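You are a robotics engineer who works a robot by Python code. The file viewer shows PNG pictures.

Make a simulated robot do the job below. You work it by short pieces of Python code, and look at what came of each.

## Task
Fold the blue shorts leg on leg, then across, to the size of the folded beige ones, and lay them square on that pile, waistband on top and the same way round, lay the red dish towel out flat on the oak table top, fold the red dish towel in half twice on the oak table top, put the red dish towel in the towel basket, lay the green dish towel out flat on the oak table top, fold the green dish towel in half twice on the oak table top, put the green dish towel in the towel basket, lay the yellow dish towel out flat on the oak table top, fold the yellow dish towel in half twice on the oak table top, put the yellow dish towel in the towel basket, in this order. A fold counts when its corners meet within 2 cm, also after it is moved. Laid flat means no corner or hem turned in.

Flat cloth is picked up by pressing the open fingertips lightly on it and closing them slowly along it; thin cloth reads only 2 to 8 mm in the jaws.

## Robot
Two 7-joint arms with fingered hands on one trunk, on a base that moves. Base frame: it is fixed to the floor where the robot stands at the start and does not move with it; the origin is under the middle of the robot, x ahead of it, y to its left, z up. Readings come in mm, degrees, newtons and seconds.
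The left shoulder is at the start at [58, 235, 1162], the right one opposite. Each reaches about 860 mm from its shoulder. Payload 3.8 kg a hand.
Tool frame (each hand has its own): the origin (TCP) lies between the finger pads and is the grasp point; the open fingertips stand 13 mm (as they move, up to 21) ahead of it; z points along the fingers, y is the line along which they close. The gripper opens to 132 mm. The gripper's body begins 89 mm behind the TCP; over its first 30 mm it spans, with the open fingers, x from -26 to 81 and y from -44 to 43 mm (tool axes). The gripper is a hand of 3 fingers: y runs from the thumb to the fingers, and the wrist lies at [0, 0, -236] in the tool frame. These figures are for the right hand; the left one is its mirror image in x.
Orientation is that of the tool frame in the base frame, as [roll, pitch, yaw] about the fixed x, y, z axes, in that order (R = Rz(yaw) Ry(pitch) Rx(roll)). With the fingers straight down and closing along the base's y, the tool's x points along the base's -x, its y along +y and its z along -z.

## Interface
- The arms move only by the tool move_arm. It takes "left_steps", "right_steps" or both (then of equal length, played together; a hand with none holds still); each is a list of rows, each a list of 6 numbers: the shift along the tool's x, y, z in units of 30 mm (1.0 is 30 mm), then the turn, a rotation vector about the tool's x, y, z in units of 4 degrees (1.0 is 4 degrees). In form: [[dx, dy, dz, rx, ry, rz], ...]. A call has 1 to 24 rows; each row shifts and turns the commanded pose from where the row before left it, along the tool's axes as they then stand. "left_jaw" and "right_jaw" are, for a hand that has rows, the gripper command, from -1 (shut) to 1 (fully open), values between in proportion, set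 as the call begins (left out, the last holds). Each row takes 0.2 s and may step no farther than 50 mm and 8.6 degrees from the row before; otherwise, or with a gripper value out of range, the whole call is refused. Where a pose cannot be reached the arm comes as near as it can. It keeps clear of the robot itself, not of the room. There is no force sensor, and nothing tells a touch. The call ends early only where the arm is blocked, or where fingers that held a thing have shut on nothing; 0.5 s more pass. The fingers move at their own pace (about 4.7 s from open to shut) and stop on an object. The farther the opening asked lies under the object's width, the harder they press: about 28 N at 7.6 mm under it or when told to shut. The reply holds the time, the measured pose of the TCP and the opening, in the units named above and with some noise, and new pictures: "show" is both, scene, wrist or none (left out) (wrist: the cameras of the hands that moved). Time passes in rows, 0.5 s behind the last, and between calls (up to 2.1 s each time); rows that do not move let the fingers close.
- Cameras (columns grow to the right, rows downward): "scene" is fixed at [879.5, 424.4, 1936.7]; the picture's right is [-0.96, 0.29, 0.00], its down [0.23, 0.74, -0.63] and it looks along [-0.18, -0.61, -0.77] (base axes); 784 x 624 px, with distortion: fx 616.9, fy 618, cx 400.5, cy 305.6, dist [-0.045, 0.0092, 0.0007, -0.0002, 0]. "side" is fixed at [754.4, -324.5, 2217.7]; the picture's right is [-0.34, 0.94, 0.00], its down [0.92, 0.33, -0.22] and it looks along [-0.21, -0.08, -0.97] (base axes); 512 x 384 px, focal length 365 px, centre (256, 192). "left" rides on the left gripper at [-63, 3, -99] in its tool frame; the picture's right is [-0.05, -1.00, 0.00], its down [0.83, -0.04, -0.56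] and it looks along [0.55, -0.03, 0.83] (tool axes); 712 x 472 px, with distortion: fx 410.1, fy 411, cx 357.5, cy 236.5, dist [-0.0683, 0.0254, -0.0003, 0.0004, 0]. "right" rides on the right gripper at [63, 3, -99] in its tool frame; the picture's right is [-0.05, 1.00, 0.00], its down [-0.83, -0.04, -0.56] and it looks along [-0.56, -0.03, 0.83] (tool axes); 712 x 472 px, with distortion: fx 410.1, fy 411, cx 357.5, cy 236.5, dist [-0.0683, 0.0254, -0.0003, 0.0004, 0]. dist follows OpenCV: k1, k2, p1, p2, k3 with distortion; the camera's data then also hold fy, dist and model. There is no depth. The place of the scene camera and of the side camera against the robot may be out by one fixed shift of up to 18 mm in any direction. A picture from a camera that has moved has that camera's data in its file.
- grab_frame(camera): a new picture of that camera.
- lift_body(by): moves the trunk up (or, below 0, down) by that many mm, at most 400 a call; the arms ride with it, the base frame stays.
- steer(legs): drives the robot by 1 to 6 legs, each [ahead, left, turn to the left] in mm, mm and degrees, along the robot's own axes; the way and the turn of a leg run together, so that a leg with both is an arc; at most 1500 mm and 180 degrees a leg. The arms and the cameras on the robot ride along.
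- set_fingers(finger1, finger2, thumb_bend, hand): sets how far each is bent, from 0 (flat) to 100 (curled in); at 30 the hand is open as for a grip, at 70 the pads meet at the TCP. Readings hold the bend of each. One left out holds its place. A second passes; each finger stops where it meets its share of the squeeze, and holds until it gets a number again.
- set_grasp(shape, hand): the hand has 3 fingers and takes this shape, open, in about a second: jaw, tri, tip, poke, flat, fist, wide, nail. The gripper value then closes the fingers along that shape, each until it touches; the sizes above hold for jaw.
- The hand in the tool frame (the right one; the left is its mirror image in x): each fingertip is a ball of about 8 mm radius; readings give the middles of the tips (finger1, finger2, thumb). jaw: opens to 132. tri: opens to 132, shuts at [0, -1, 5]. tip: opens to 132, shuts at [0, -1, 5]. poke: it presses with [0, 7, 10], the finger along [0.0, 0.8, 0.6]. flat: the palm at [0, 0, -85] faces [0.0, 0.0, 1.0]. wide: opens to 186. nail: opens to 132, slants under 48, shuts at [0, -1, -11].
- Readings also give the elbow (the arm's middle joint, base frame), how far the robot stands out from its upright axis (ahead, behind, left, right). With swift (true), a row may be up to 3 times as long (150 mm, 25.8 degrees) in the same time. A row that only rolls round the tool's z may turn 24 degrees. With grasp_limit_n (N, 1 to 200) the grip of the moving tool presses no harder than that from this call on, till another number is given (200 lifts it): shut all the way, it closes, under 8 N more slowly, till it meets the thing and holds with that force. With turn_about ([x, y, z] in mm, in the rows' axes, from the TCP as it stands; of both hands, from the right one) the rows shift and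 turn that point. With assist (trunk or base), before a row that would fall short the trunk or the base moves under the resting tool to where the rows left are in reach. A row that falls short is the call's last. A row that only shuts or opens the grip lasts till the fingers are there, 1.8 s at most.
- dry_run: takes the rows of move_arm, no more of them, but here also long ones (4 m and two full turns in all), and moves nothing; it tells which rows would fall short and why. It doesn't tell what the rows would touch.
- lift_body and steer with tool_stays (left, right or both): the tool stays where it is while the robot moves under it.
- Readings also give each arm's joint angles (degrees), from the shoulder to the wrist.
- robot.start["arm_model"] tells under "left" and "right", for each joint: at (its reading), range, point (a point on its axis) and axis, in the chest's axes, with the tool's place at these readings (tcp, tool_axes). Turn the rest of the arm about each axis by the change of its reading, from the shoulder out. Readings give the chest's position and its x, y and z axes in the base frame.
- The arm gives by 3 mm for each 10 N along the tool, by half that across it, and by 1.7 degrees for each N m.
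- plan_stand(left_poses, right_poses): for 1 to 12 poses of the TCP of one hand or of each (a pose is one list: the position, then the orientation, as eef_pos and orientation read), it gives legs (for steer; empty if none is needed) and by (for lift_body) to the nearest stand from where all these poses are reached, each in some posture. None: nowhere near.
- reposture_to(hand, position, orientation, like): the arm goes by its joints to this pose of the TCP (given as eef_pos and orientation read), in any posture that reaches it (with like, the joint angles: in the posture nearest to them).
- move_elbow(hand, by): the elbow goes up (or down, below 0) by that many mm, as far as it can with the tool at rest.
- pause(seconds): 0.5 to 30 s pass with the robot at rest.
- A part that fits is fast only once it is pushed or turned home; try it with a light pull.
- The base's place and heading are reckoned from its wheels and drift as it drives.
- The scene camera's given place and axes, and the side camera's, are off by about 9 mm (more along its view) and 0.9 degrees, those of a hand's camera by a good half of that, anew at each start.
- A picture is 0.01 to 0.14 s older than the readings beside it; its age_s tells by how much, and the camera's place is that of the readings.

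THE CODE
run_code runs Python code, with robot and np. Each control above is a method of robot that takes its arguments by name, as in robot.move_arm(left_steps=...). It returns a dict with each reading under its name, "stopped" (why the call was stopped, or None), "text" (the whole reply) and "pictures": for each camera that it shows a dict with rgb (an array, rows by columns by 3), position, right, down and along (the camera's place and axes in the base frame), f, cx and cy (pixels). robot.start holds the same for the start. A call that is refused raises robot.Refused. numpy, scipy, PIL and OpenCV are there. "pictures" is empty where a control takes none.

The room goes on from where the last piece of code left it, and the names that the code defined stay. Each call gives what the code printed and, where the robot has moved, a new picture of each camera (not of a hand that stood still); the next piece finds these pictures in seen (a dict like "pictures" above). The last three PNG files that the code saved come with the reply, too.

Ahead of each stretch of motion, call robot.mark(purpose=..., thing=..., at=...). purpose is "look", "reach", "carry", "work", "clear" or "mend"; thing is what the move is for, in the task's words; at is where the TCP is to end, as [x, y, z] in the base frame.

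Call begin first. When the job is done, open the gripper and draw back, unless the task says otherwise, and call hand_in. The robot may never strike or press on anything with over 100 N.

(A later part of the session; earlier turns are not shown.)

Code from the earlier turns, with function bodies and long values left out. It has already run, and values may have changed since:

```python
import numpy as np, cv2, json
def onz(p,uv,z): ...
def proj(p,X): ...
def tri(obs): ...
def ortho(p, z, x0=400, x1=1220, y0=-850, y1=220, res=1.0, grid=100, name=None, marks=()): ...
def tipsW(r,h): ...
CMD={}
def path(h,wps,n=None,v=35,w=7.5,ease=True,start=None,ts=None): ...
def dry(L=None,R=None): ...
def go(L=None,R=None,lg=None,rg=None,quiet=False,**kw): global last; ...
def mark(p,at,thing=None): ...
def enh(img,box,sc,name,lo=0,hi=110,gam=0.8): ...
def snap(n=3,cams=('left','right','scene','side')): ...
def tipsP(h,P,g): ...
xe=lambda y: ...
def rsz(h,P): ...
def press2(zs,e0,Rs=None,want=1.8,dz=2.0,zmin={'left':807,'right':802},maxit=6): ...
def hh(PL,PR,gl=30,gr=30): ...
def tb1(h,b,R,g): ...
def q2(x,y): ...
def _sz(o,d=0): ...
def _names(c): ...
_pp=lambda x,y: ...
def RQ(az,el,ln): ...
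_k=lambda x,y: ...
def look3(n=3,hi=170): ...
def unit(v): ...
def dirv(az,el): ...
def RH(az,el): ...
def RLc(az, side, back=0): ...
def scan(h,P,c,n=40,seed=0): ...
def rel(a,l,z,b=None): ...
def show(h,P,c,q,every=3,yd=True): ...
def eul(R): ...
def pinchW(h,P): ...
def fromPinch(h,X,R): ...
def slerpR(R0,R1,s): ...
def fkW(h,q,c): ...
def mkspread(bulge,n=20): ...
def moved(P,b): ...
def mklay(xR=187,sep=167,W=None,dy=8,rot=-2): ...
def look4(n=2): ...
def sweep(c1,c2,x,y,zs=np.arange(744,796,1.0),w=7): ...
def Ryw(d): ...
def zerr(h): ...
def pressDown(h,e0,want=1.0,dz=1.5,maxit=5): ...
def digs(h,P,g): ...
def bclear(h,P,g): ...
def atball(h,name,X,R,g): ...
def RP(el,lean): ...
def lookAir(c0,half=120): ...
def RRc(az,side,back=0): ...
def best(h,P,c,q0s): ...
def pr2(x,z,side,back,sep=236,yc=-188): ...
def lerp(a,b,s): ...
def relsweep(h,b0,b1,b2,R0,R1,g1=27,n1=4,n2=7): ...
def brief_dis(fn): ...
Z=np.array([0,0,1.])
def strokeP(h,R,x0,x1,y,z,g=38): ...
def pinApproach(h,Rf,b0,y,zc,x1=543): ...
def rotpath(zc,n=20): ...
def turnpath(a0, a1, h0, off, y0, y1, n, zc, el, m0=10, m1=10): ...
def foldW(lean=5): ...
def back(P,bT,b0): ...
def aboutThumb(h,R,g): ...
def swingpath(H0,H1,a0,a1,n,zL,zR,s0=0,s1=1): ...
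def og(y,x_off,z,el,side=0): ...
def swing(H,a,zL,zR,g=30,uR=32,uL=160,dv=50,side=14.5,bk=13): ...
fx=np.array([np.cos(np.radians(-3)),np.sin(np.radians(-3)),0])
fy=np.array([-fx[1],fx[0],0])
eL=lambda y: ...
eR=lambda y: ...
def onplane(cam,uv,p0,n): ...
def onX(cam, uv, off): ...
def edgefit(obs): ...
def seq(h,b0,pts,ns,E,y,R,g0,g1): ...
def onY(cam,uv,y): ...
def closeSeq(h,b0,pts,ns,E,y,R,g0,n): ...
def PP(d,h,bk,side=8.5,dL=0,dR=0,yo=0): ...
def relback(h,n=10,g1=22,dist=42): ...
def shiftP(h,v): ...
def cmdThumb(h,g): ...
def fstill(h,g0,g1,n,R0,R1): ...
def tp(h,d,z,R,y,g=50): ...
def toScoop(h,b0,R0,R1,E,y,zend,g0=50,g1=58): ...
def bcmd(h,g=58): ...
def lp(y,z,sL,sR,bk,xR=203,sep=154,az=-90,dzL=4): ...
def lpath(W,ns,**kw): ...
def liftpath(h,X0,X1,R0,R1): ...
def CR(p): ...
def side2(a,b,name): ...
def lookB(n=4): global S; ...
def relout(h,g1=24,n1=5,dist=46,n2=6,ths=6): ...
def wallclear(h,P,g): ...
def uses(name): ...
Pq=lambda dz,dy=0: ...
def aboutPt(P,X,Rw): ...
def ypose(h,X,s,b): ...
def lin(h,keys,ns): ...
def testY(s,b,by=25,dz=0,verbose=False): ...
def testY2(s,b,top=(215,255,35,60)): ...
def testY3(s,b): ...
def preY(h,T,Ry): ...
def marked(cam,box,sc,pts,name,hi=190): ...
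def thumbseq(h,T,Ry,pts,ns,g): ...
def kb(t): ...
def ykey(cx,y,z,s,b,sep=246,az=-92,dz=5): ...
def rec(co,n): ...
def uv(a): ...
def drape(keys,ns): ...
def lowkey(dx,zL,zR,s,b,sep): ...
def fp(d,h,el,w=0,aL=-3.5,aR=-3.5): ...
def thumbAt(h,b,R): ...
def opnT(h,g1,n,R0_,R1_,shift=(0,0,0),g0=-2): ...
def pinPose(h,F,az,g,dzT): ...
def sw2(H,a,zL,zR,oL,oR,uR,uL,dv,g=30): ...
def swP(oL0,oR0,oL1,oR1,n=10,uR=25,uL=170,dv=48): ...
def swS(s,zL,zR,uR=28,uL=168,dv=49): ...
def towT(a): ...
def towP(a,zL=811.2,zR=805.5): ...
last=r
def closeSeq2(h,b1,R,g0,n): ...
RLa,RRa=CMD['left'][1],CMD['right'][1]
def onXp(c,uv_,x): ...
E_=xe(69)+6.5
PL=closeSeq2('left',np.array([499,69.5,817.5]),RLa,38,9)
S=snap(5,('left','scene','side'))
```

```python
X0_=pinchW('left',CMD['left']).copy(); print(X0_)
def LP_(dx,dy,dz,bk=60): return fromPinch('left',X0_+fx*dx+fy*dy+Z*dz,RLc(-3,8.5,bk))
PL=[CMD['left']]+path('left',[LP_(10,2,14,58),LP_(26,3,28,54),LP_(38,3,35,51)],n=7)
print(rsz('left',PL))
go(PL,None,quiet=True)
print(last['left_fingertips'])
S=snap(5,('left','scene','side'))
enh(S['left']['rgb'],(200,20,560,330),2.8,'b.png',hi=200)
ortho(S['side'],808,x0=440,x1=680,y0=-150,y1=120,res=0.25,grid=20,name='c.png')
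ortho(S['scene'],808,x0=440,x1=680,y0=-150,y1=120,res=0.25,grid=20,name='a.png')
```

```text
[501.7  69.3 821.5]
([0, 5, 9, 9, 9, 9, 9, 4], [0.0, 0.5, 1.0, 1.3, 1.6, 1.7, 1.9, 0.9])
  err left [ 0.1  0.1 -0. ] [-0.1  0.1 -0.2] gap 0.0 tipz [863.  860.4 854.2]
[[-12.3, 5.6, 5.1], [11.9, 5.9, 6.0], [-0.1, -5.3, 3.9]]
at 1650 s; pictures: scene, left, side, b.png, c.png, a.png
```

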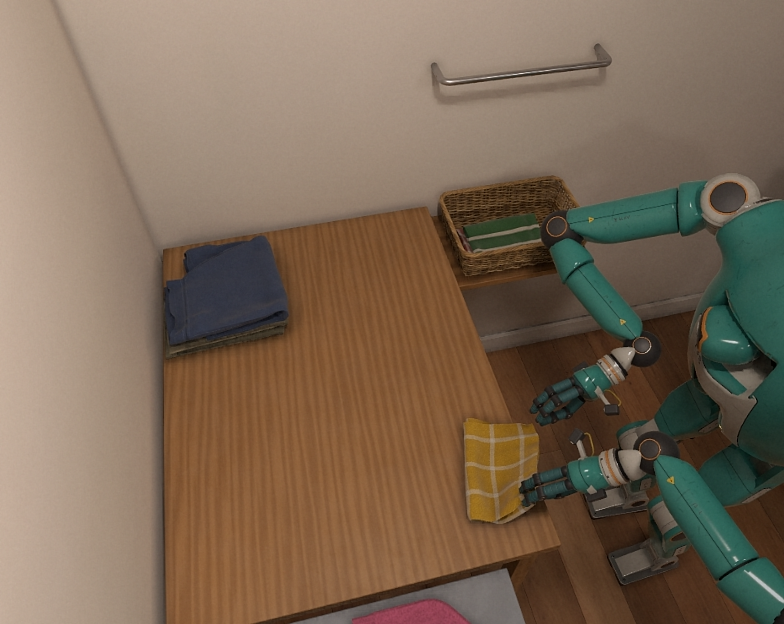

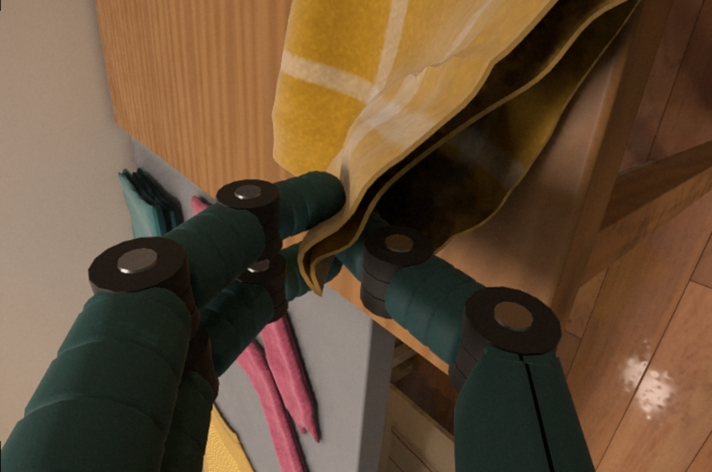

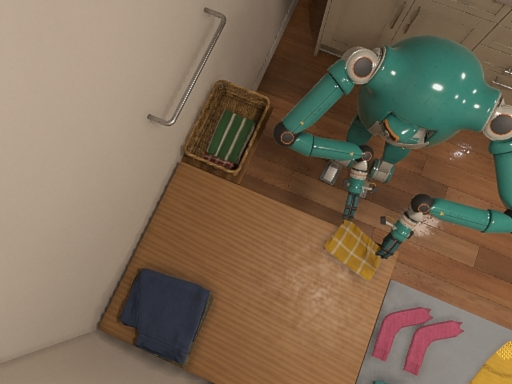

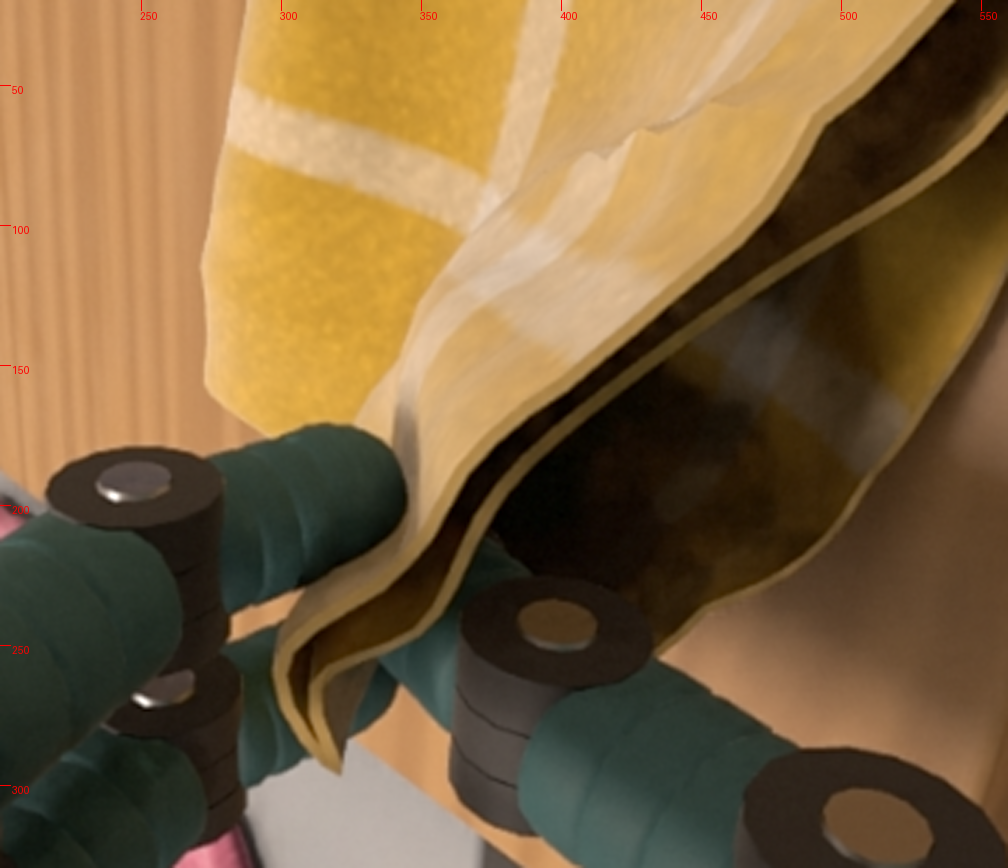

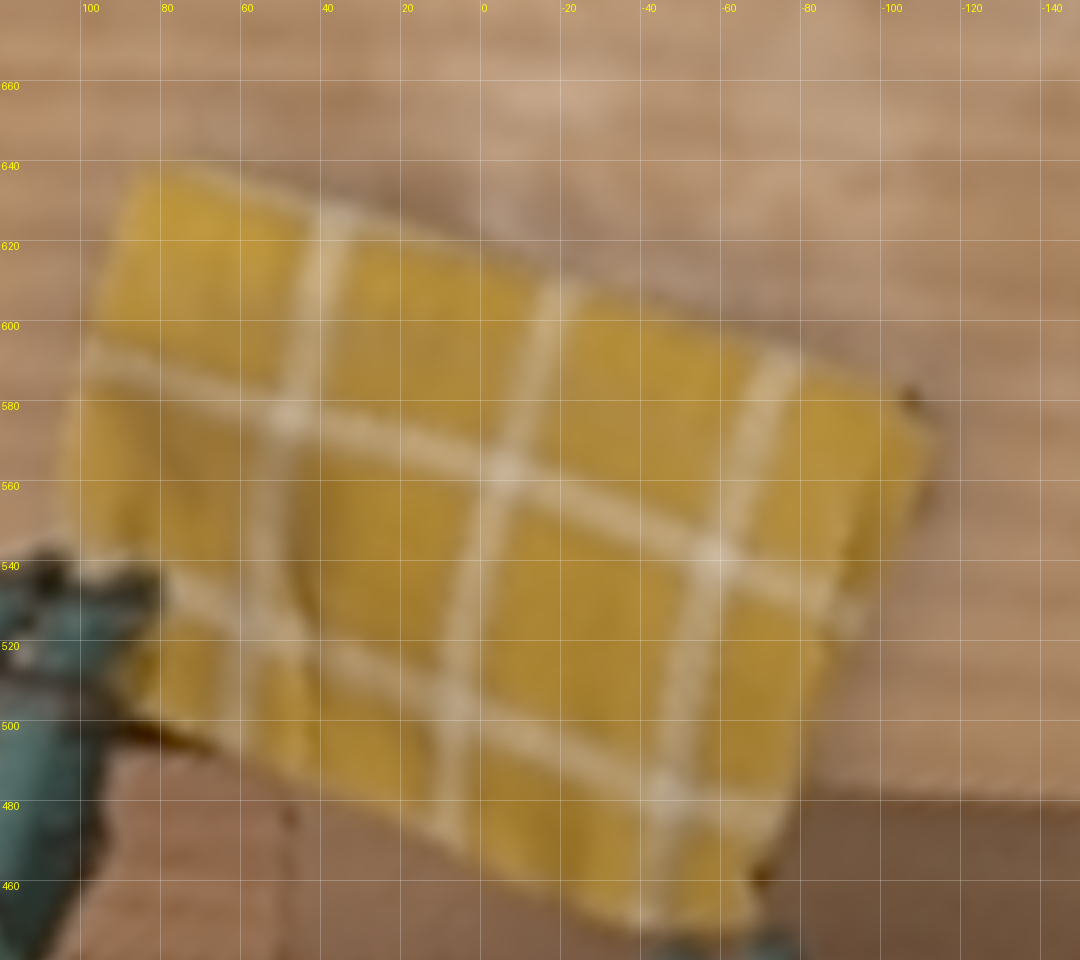

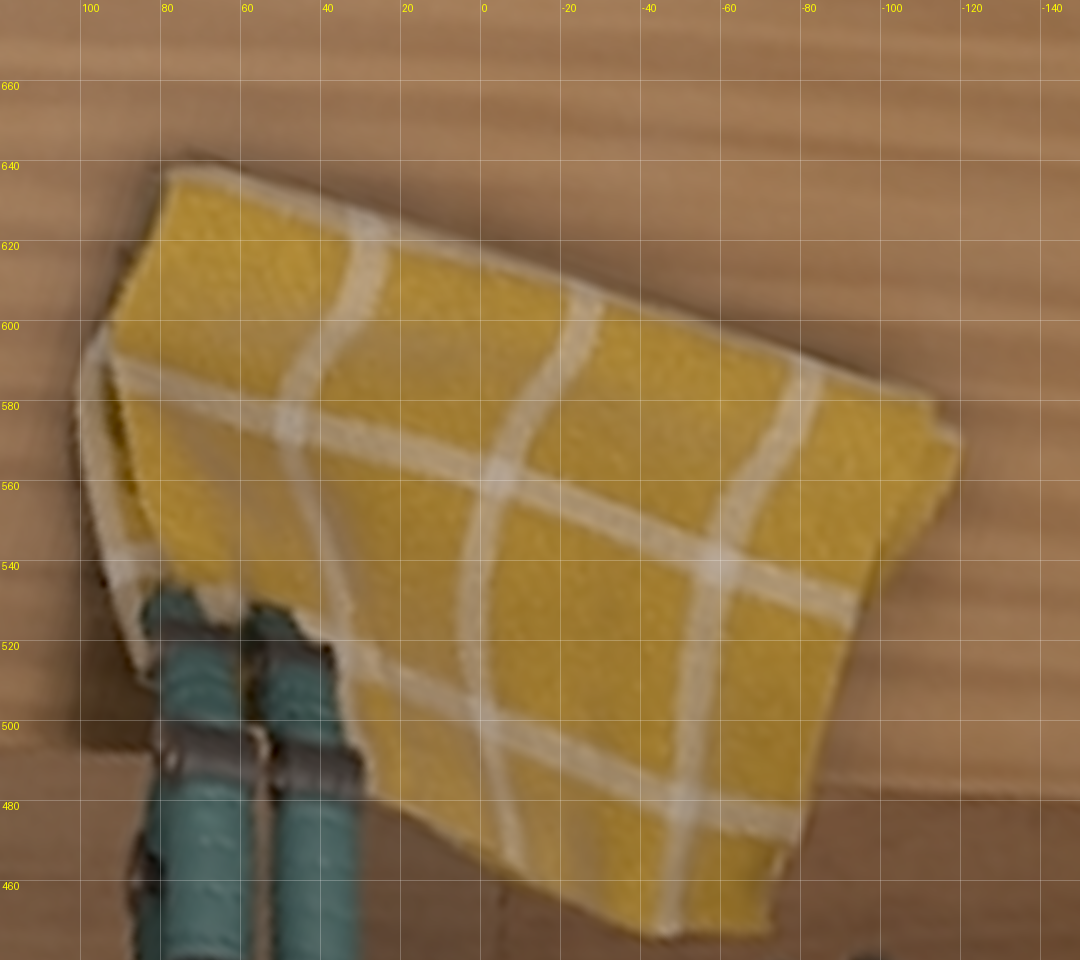

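```python
S=snap(16)
enh(S['left']['rgb'],(280,60,580,320),3.6,'b.png',hi=70)
enh(S['scene']['rgb'],(455,460,565,540),9.5,'a.png',hi=190)
enh(S['right']['rgb'],(150,0,560,340),2.6,'c.png',hi=200)
```

```text
at 1650 s; pictures: b.png, a.png, c.png
```

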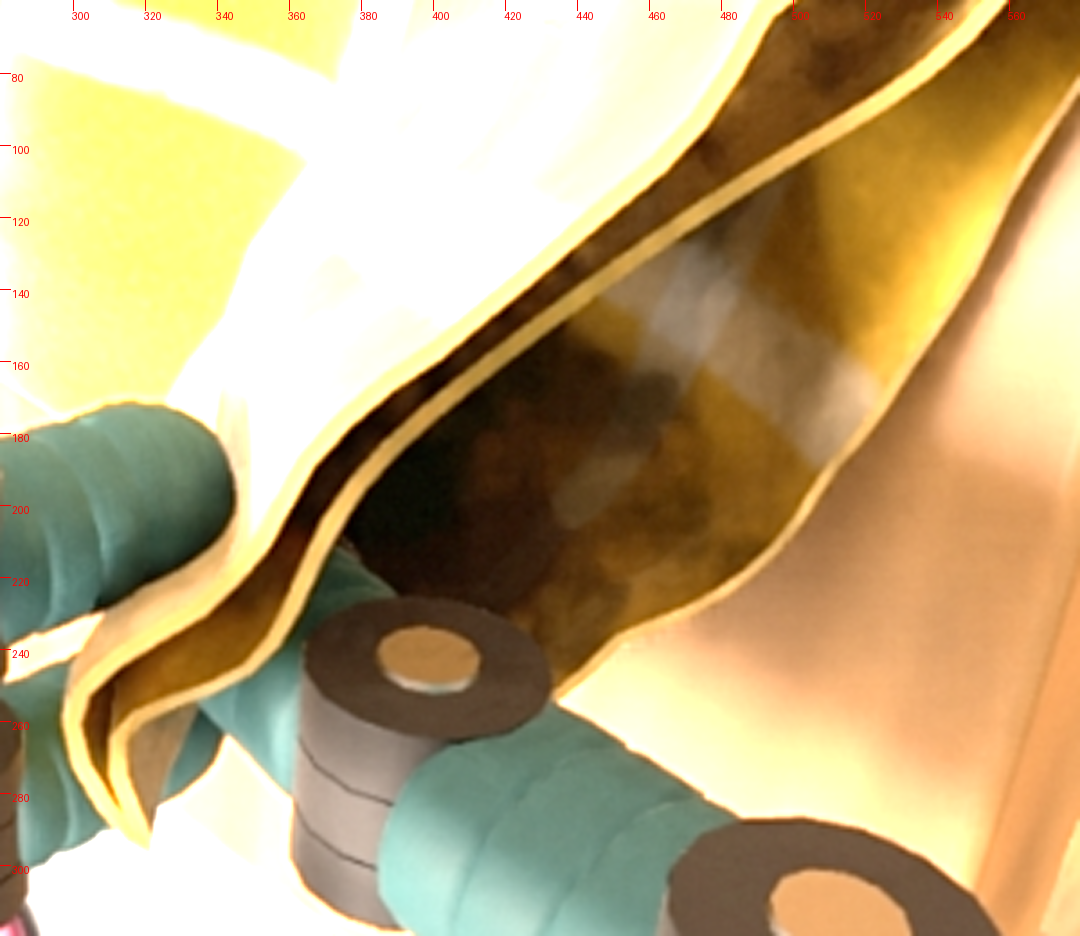

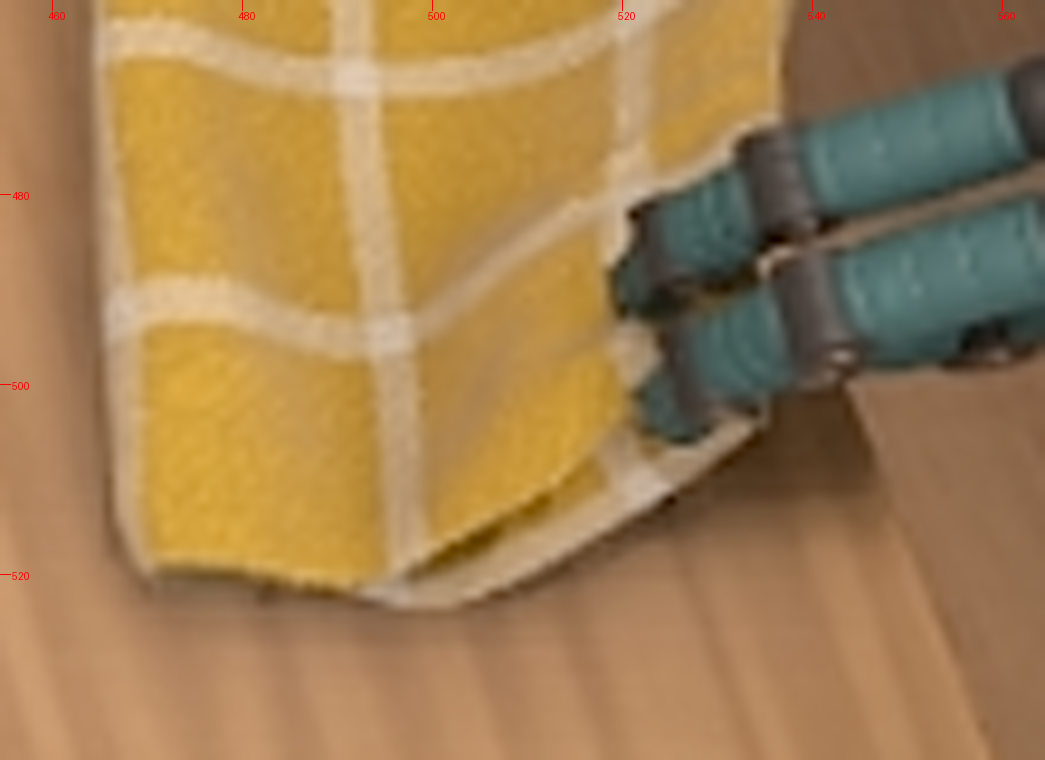

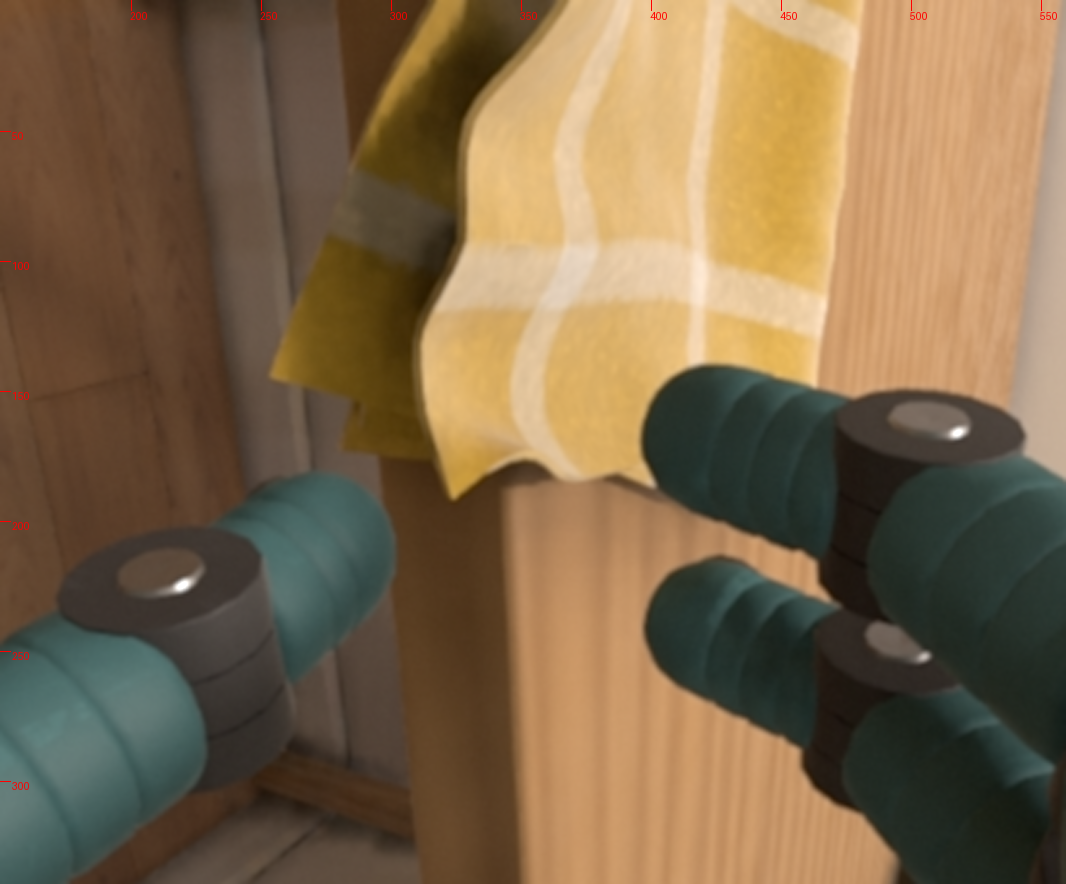

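```python
o_=np.array((5.5,4.2))
print(tipsW(last,'left'), proj(S['scene'],tipsW(last,'left'))+o_)
s2=onz(S['scene'],np.array((496,522))-o_,806); print('stripe2',s2)
for z_ in (805,815,825,835,845,855):
    X_=onz(S['scene'],np.array((535,503.5))-o_,z_); Y_=onz(S['scene'],np.array((522,511))-o_,z_)
    print(z_,X_,np.linalg.norm(X_-s2).round(1),proj(S['left'],X_),'| stripe1',Y_,np.linalg.norm(Y_-s2).round(1))
for uv_ in [(450,237),(490,215),(510,188),(526,168),(550,130),(575,90)]:
    print(uv_,[onz(S['left'],uv_,z_).round(0) for z_ in (803,812,822)])
```

```text
[[542.4  58.1 863. ]
 [547.4  81.6 860.4]
 [536.7  70.6 854.2]] [[523.5 487.6]
 [525.9 501.1]
 [528.4 495.1]]
stripe2 [598.9  85.  806. ]
805 [515.5  72.9 805. ] 84.3 [503.6 227.4] | stripe1 [544.6  79.2 805. ] 54.7
815 [518.8  76.1 815. ] 81.2 [477.4 239.8] | stripe1 [547.6  82.3 815. ] 52.2
825 [522.   79.2 825. ] 79.4 [450.  252.6] | stripe1 [550.6  85.4 825. ] 51.9
835 [525.3  82.4 835. ] 79.2 [421.4 266. ] | stripe1 [553.7  88.5 835. ] 53.9
845 [528.6  85.5 845. ] 80.4 [391.6 280. ] | stripe1 [556.7  91.7 845. ] 57.9
855 [531.9  88.7 855. ] 83.1 [360.7 294.4] | stripe1 [559.7  94.8 855. ] 63.5
(450, 237) [array([539.,  85., 803.]), array([532.,  80., 812.]), array([525.,  75., 822.])]
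(490, 215) [array([523.,  71., 803.]), array([517.,  67., 812.]), array([511.,  64., 822.])]
(510, 188) [array([517.,  60., 803.]), array([512.,  57., 812.]), array([506.,  54., 822.])]
(526, 168) [array([512.,  52., 803.]), array([508.,  50., 812.]), array([502.,  47., 822.])]
(550, 130) [array([507.,  39., 803.]), array([502.,  38., 812.]), array([498.,  37., 822.])]
(575, 90) [array([501.,  27., 803.]), array([498.,  27., 812.]), array([493.,  27., 822.])]
at 1650 s; pictures: none, as the robot has not moved
```

```python
RRt=RRc(-3,14.5,18)
PR=path('right',[tb1('right',[420,-82,820],RRc(-3,10,50),26),tb1('right',[445,-82,856],RRc(-3,12,35),26),tb1('right',[522,-76,850],RRt,26),tb1('right',[534,-74,820],RRt,26)],n=14)
PLh=[CMD['left']]*len(PR)
print(rsz('right',PR),hh(PLh,PR,0,26))
print(dry(None,PR))
```

```text
([3, 5, 6, 8, 13, 14, 12, 14, 20, 22, 19, 13, 18, 11], [1.9, 3.8, 3.8, 3.8, 3.8, 3.8, 3.8, 3.8, 3.7, 3.7, 3.7, 2.6, 0.0, 0.0]) [79, 78, 76, 70, 61, 53, 47, 39, 34, 37, 46, 54, 53, 53]
every row is in reach
True
at 1650 s; pictures: scene, side
```

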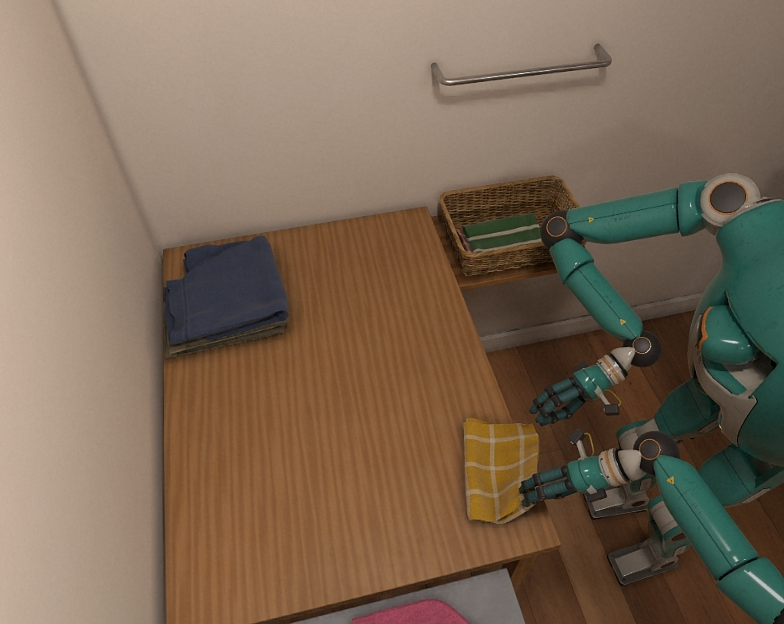

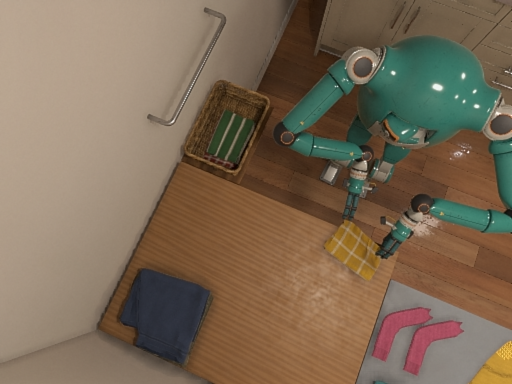

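```python
RRt=RRc(-3,13,23)
PR=path('right',[tb1('right',[420,-82,820],RRc(-3,10,50),26),tb1('right',[445,-82,856],RRc(-3,12,37),26),tb1('right',[518,-76,848],RRt,26),tb1('right',[528,-72,818],RRt,26)],n=13)
mark('mend',PR[-1][0])
go(None,PR,quiet=True)
e0={'right':zerr('right')}; print(e0)
press2({'right':CMD['right'][0][2]-9},e0,want=1.5,dz=2.0,zmin={'right':CMD['right'][0][2]-15})
print(tipsW(last,'right'))
S=snap(5)
enh(S['right']['rgb'],(100,60,560,380),2.3,'a.png',hi=200)
ortho(S['scene'],808,x0=440,x1=680,y0=-150,y1=120,res=0.25,grid=20,name='c.png')
```

```text
err right [ 0.4 -0.3 -0. ] [-0.2  0.2  0.1] gap 26.5 tipz [836.2 832.8 818.3]
{'right': np.float64(-0.04836995581206338)}
  err right [ 0.3 -0.4 -0.2] [-0.1  0.2  0.1] gap 26.5 tipz [827.1 823.5 809.1]
right 821.4 preload -0.2 tipz [827.1 823.5 809.1]
  err right [ 0.  -0.1  1.2] [-0.1  0.2  0.1] gap 26.5 tipz [826.5 822.9 808.5]
right 819.4 preload 1.2 tipz [826.5 822.9 808.5]
[[566.5 -62.7 826.5]
 [568.5 -86.  822.9]
 [527.4 -72.5 808.5]]
at 1654 s; pictures: scene, right, side, a.png, c.png
```

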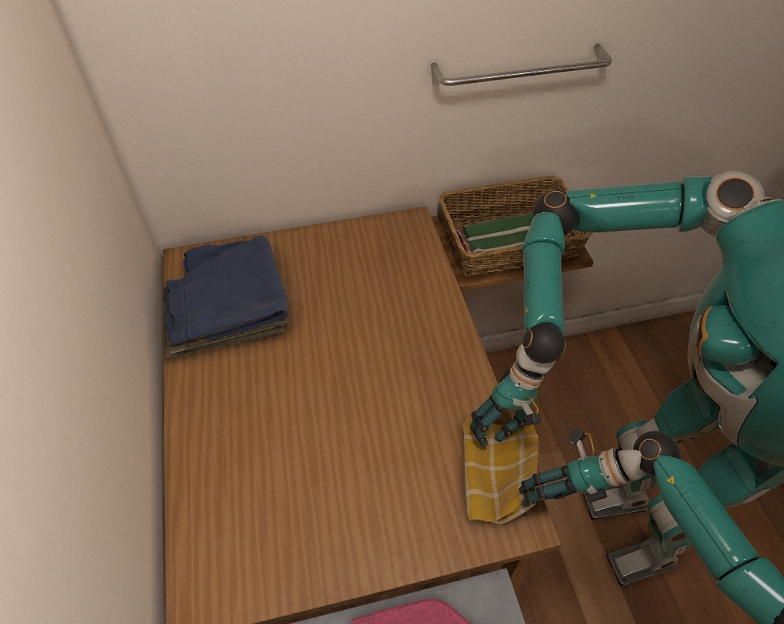

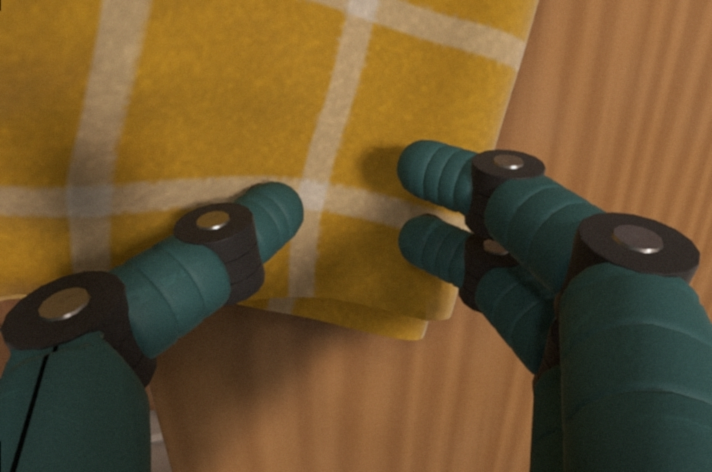

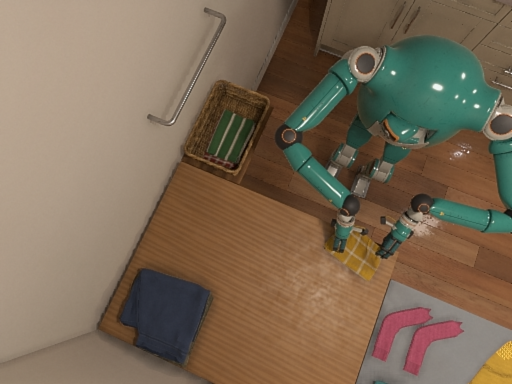

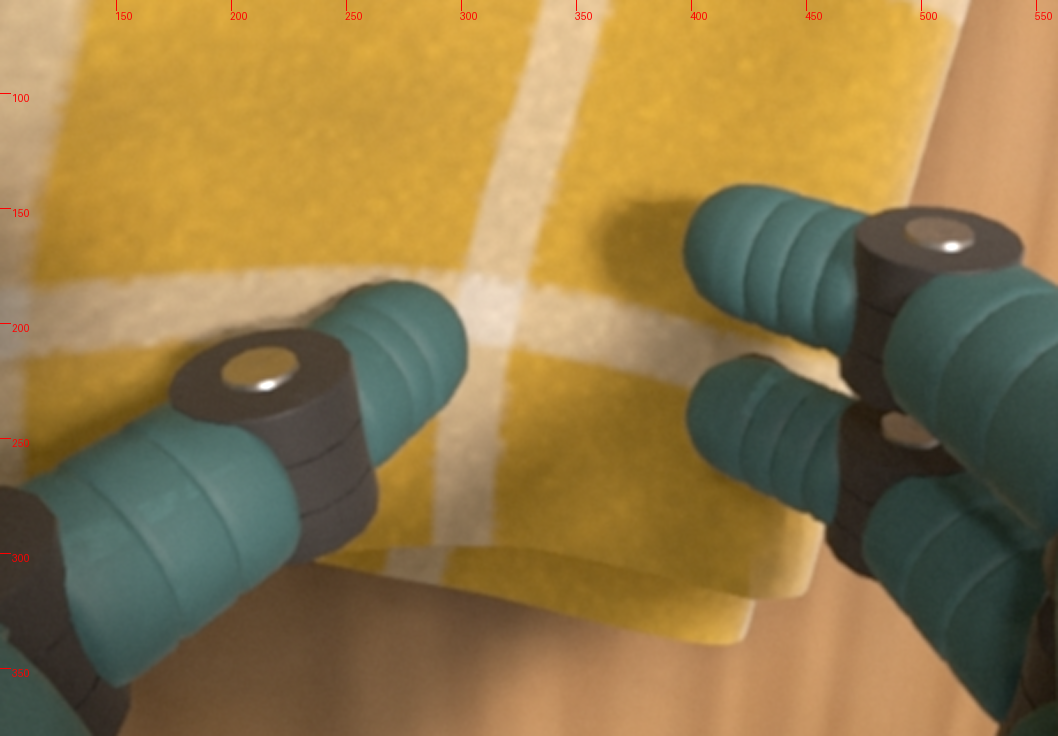

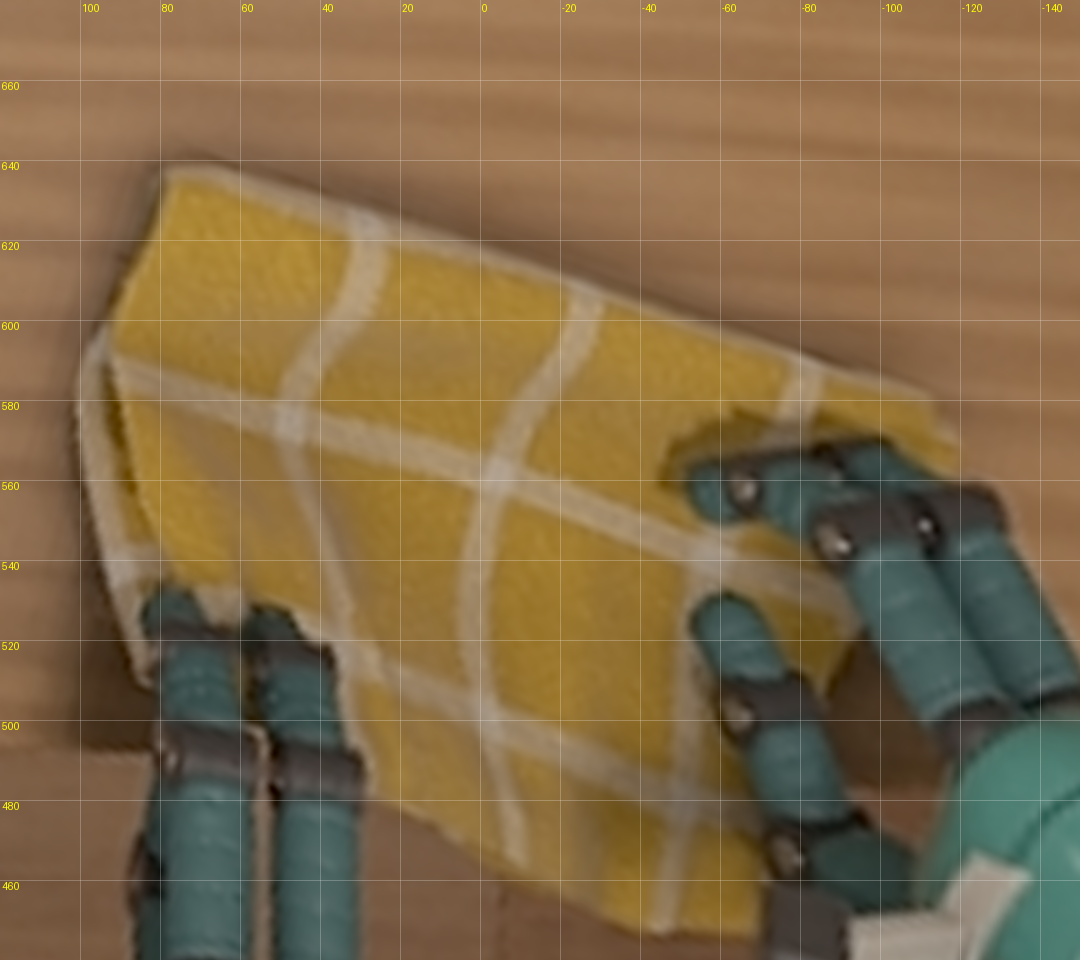

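```python
PL=path('left',[LP_(27,2,18,52),LP_(12,1,0.5,52)],n=9)
p0_=CMD['right'][0].copy()
PR=[(p0_-Z*0.8,RRt)]+path('right',[(p0_+np.array([28.5,-7,-0.8]),RRt)],n=8,start=(p0_-Z*0.8,RRt))
print(hh(PL,PR,0,26))
go(PL,PR,quiet=True)
print(tipsW(last,'left'),tipsW(last,'right'))
S=snap(8)
enh(S['left']['rgb'],(240,20,560,330),3.2,'b.png',hi=130)
enh(S['right']['rgb'],(0,60,560,380),2.0,'a.png',hi=200)
ortho(S['scene'],808,x0=440,x1=680,y0=-150,y1=120,res=0.25,grid=20,name='c.png')
```

```text
[38, 42, 48, 55, 62, 69, 74, 77, 79]
  err left [0.5 0.2 0.2] [ 0.   0.1 -0.1] gap 0.0 tipz [828.8 826.3 819.9]
  err right [-0.3 -0.1  1.8] [0.  0.3 0.1] gap 26.5 tipz [826.2 822.7 808.3]
[[516.6  57.6 828.8]
 [521.6  81.1 826.3]
 [511.   70.1 819.9]] [[594.7 -69.7 826.2]
 [596.8 -93.  822.7]
 [555.6 -79.4 808.3]]
at 1657 s; pictures: scene, right, left, side, b.png, a.png, c.png
```

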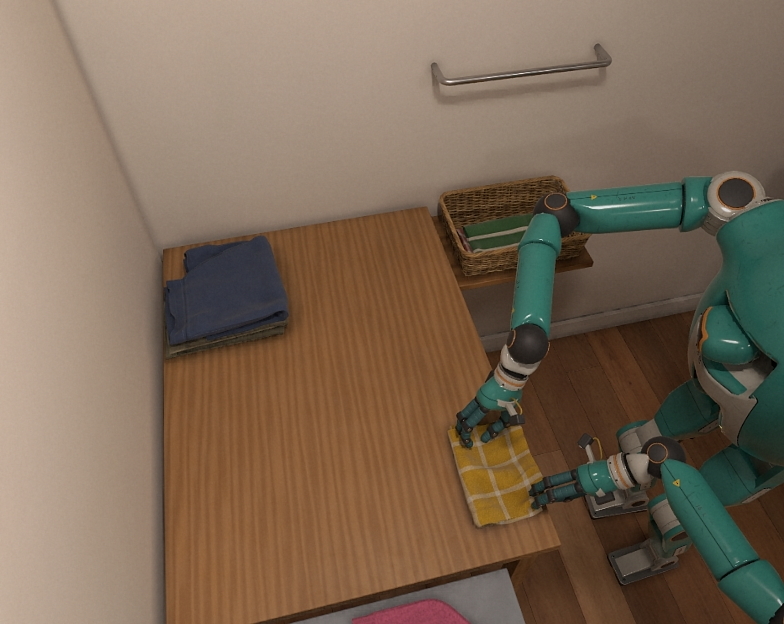

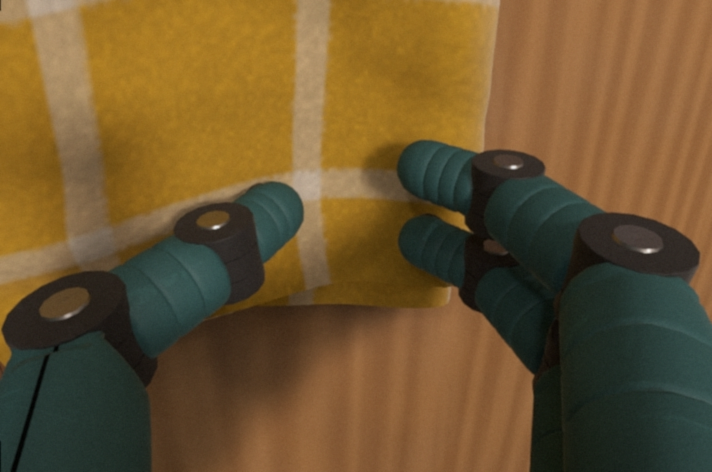

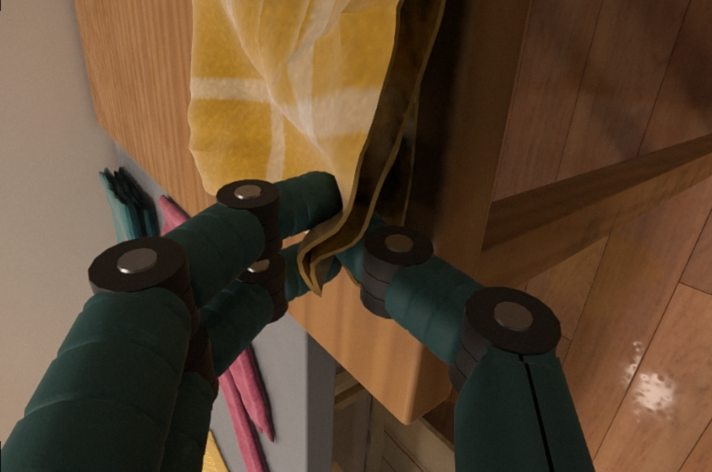

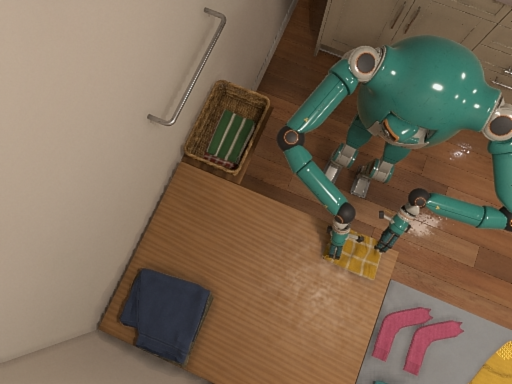

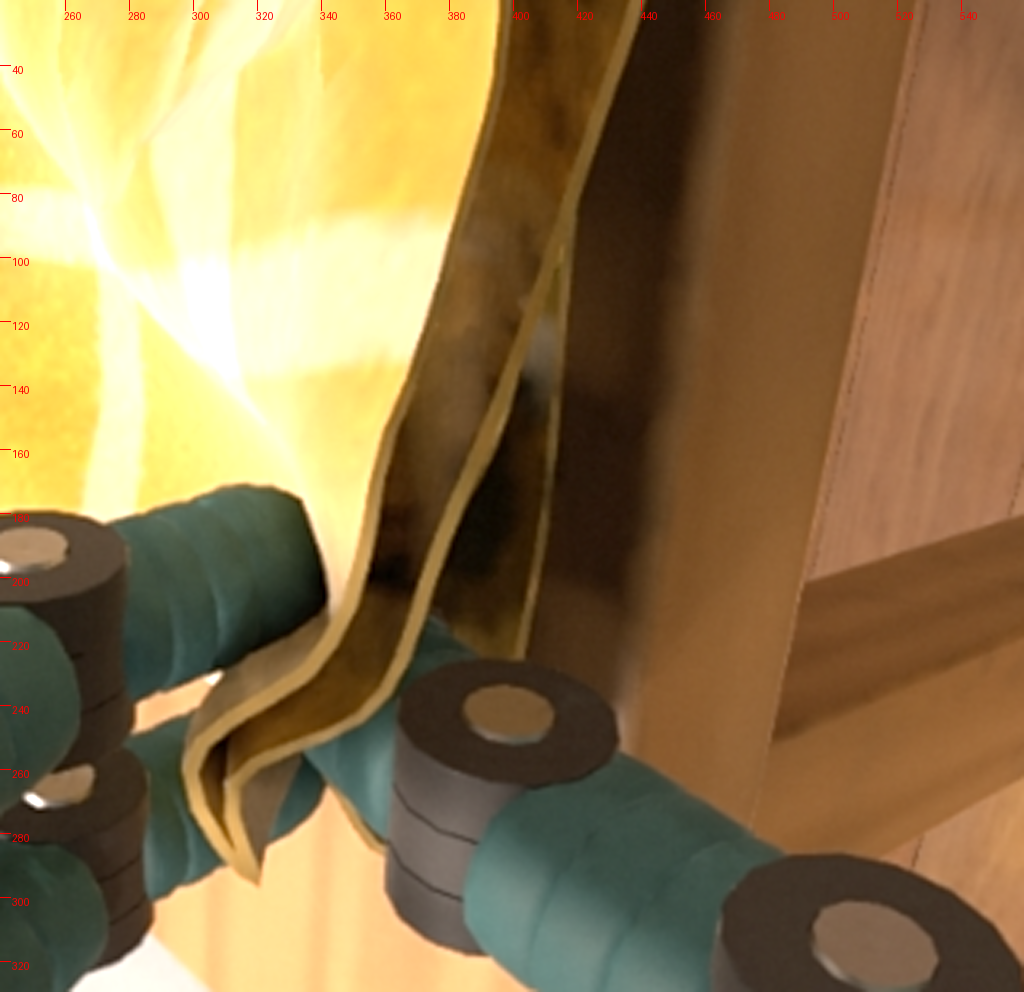

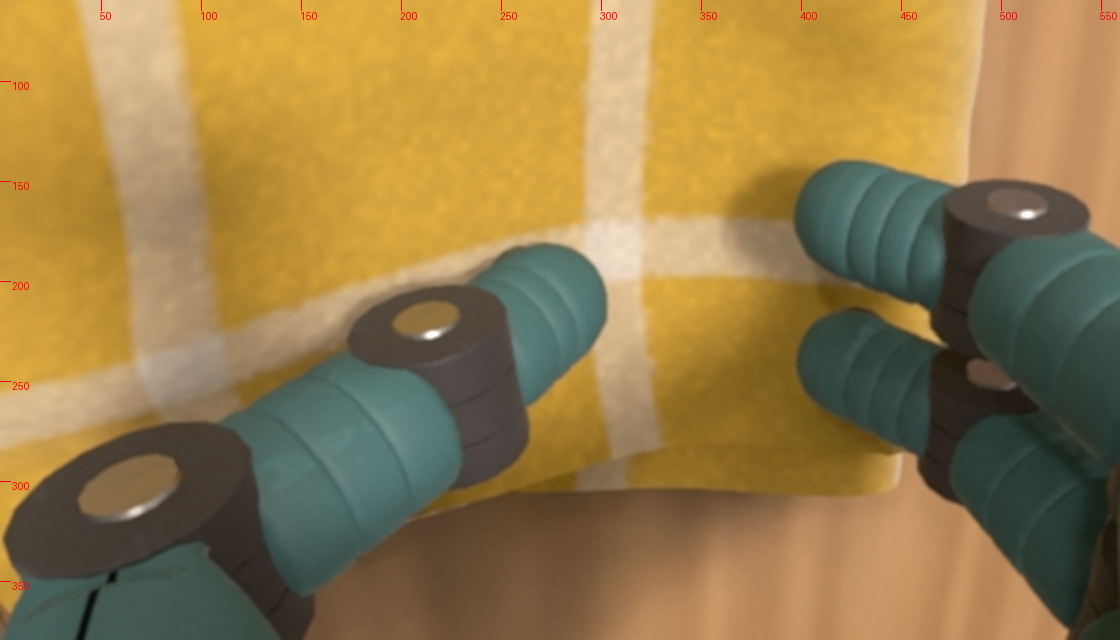

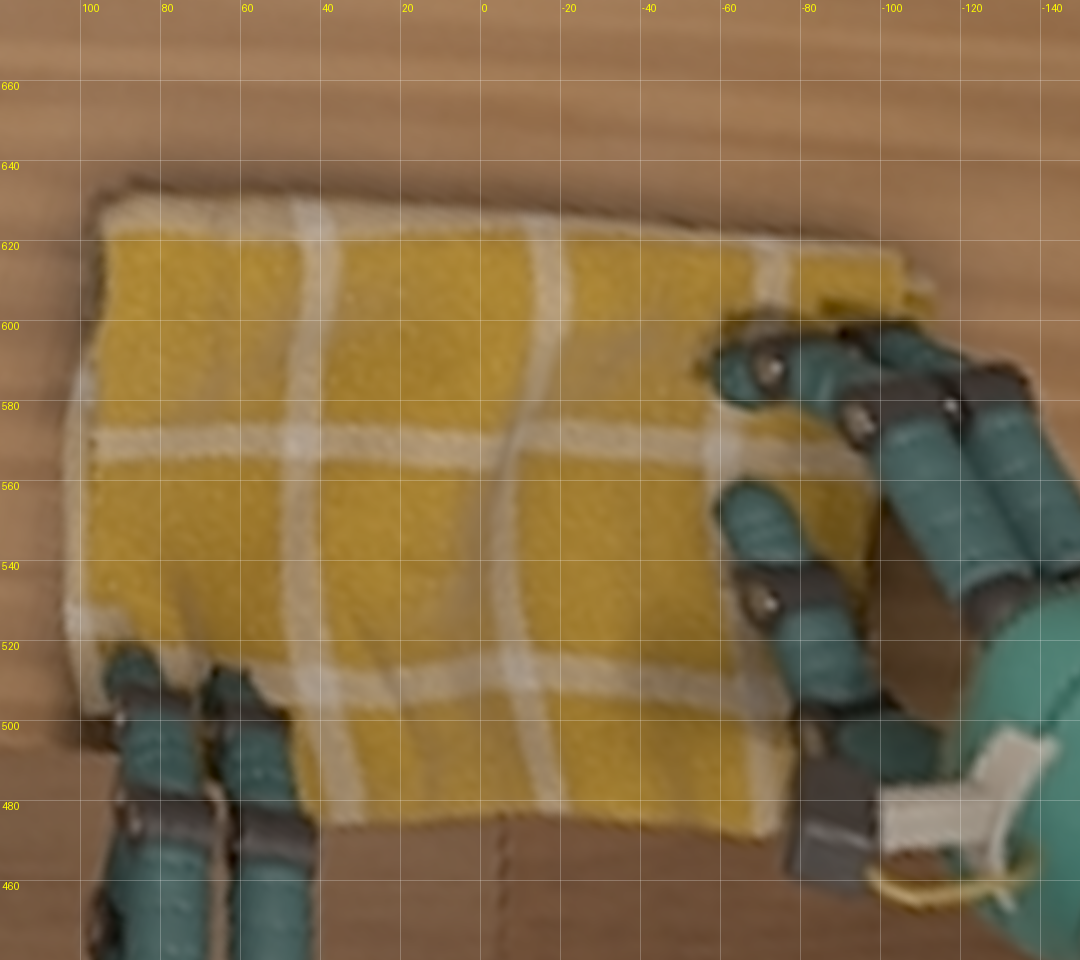

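```python
RLa=CMD['left'][1]
PL=opnT('left',26,8,RLa,RLa,shift=(0,0,2),g0=-5.5)
p0_=CMD['right'][0].copy()
PR=[(p0_+np.array([0,-1.2*min(i_+1,3),0]),RRt) for i_ in range(8)]
go(PL,PR,lg=26,quiet=True)
print(tipsW(last,'left'))
S=snap(8)
enh(S['left']['rgb'],(240,20,560,330),3.2,'b.png',hi=130)
ortho(S['scene'],808,x0=440,x1=680,y0=-150,y1=120,res=0.25,grid=20,name='c.png')
```

```text
err left [ 0.7 -0.1  0.1] [ 0.   0.1 -0.1] gap 26.1 tipz [856.3 853.7 821.7]
  err right [0.3 0.7 1.7] [0.  0.2 0.1] gap 26.5 tipz [826.2 822.6 808.2]
[[536.   56.4 856.3]
 [540.4  81.7 853.7]
 [511.2  70.1 821.7]]
at 1659 s; pictures: scene, left, side, b.png, c.png
```

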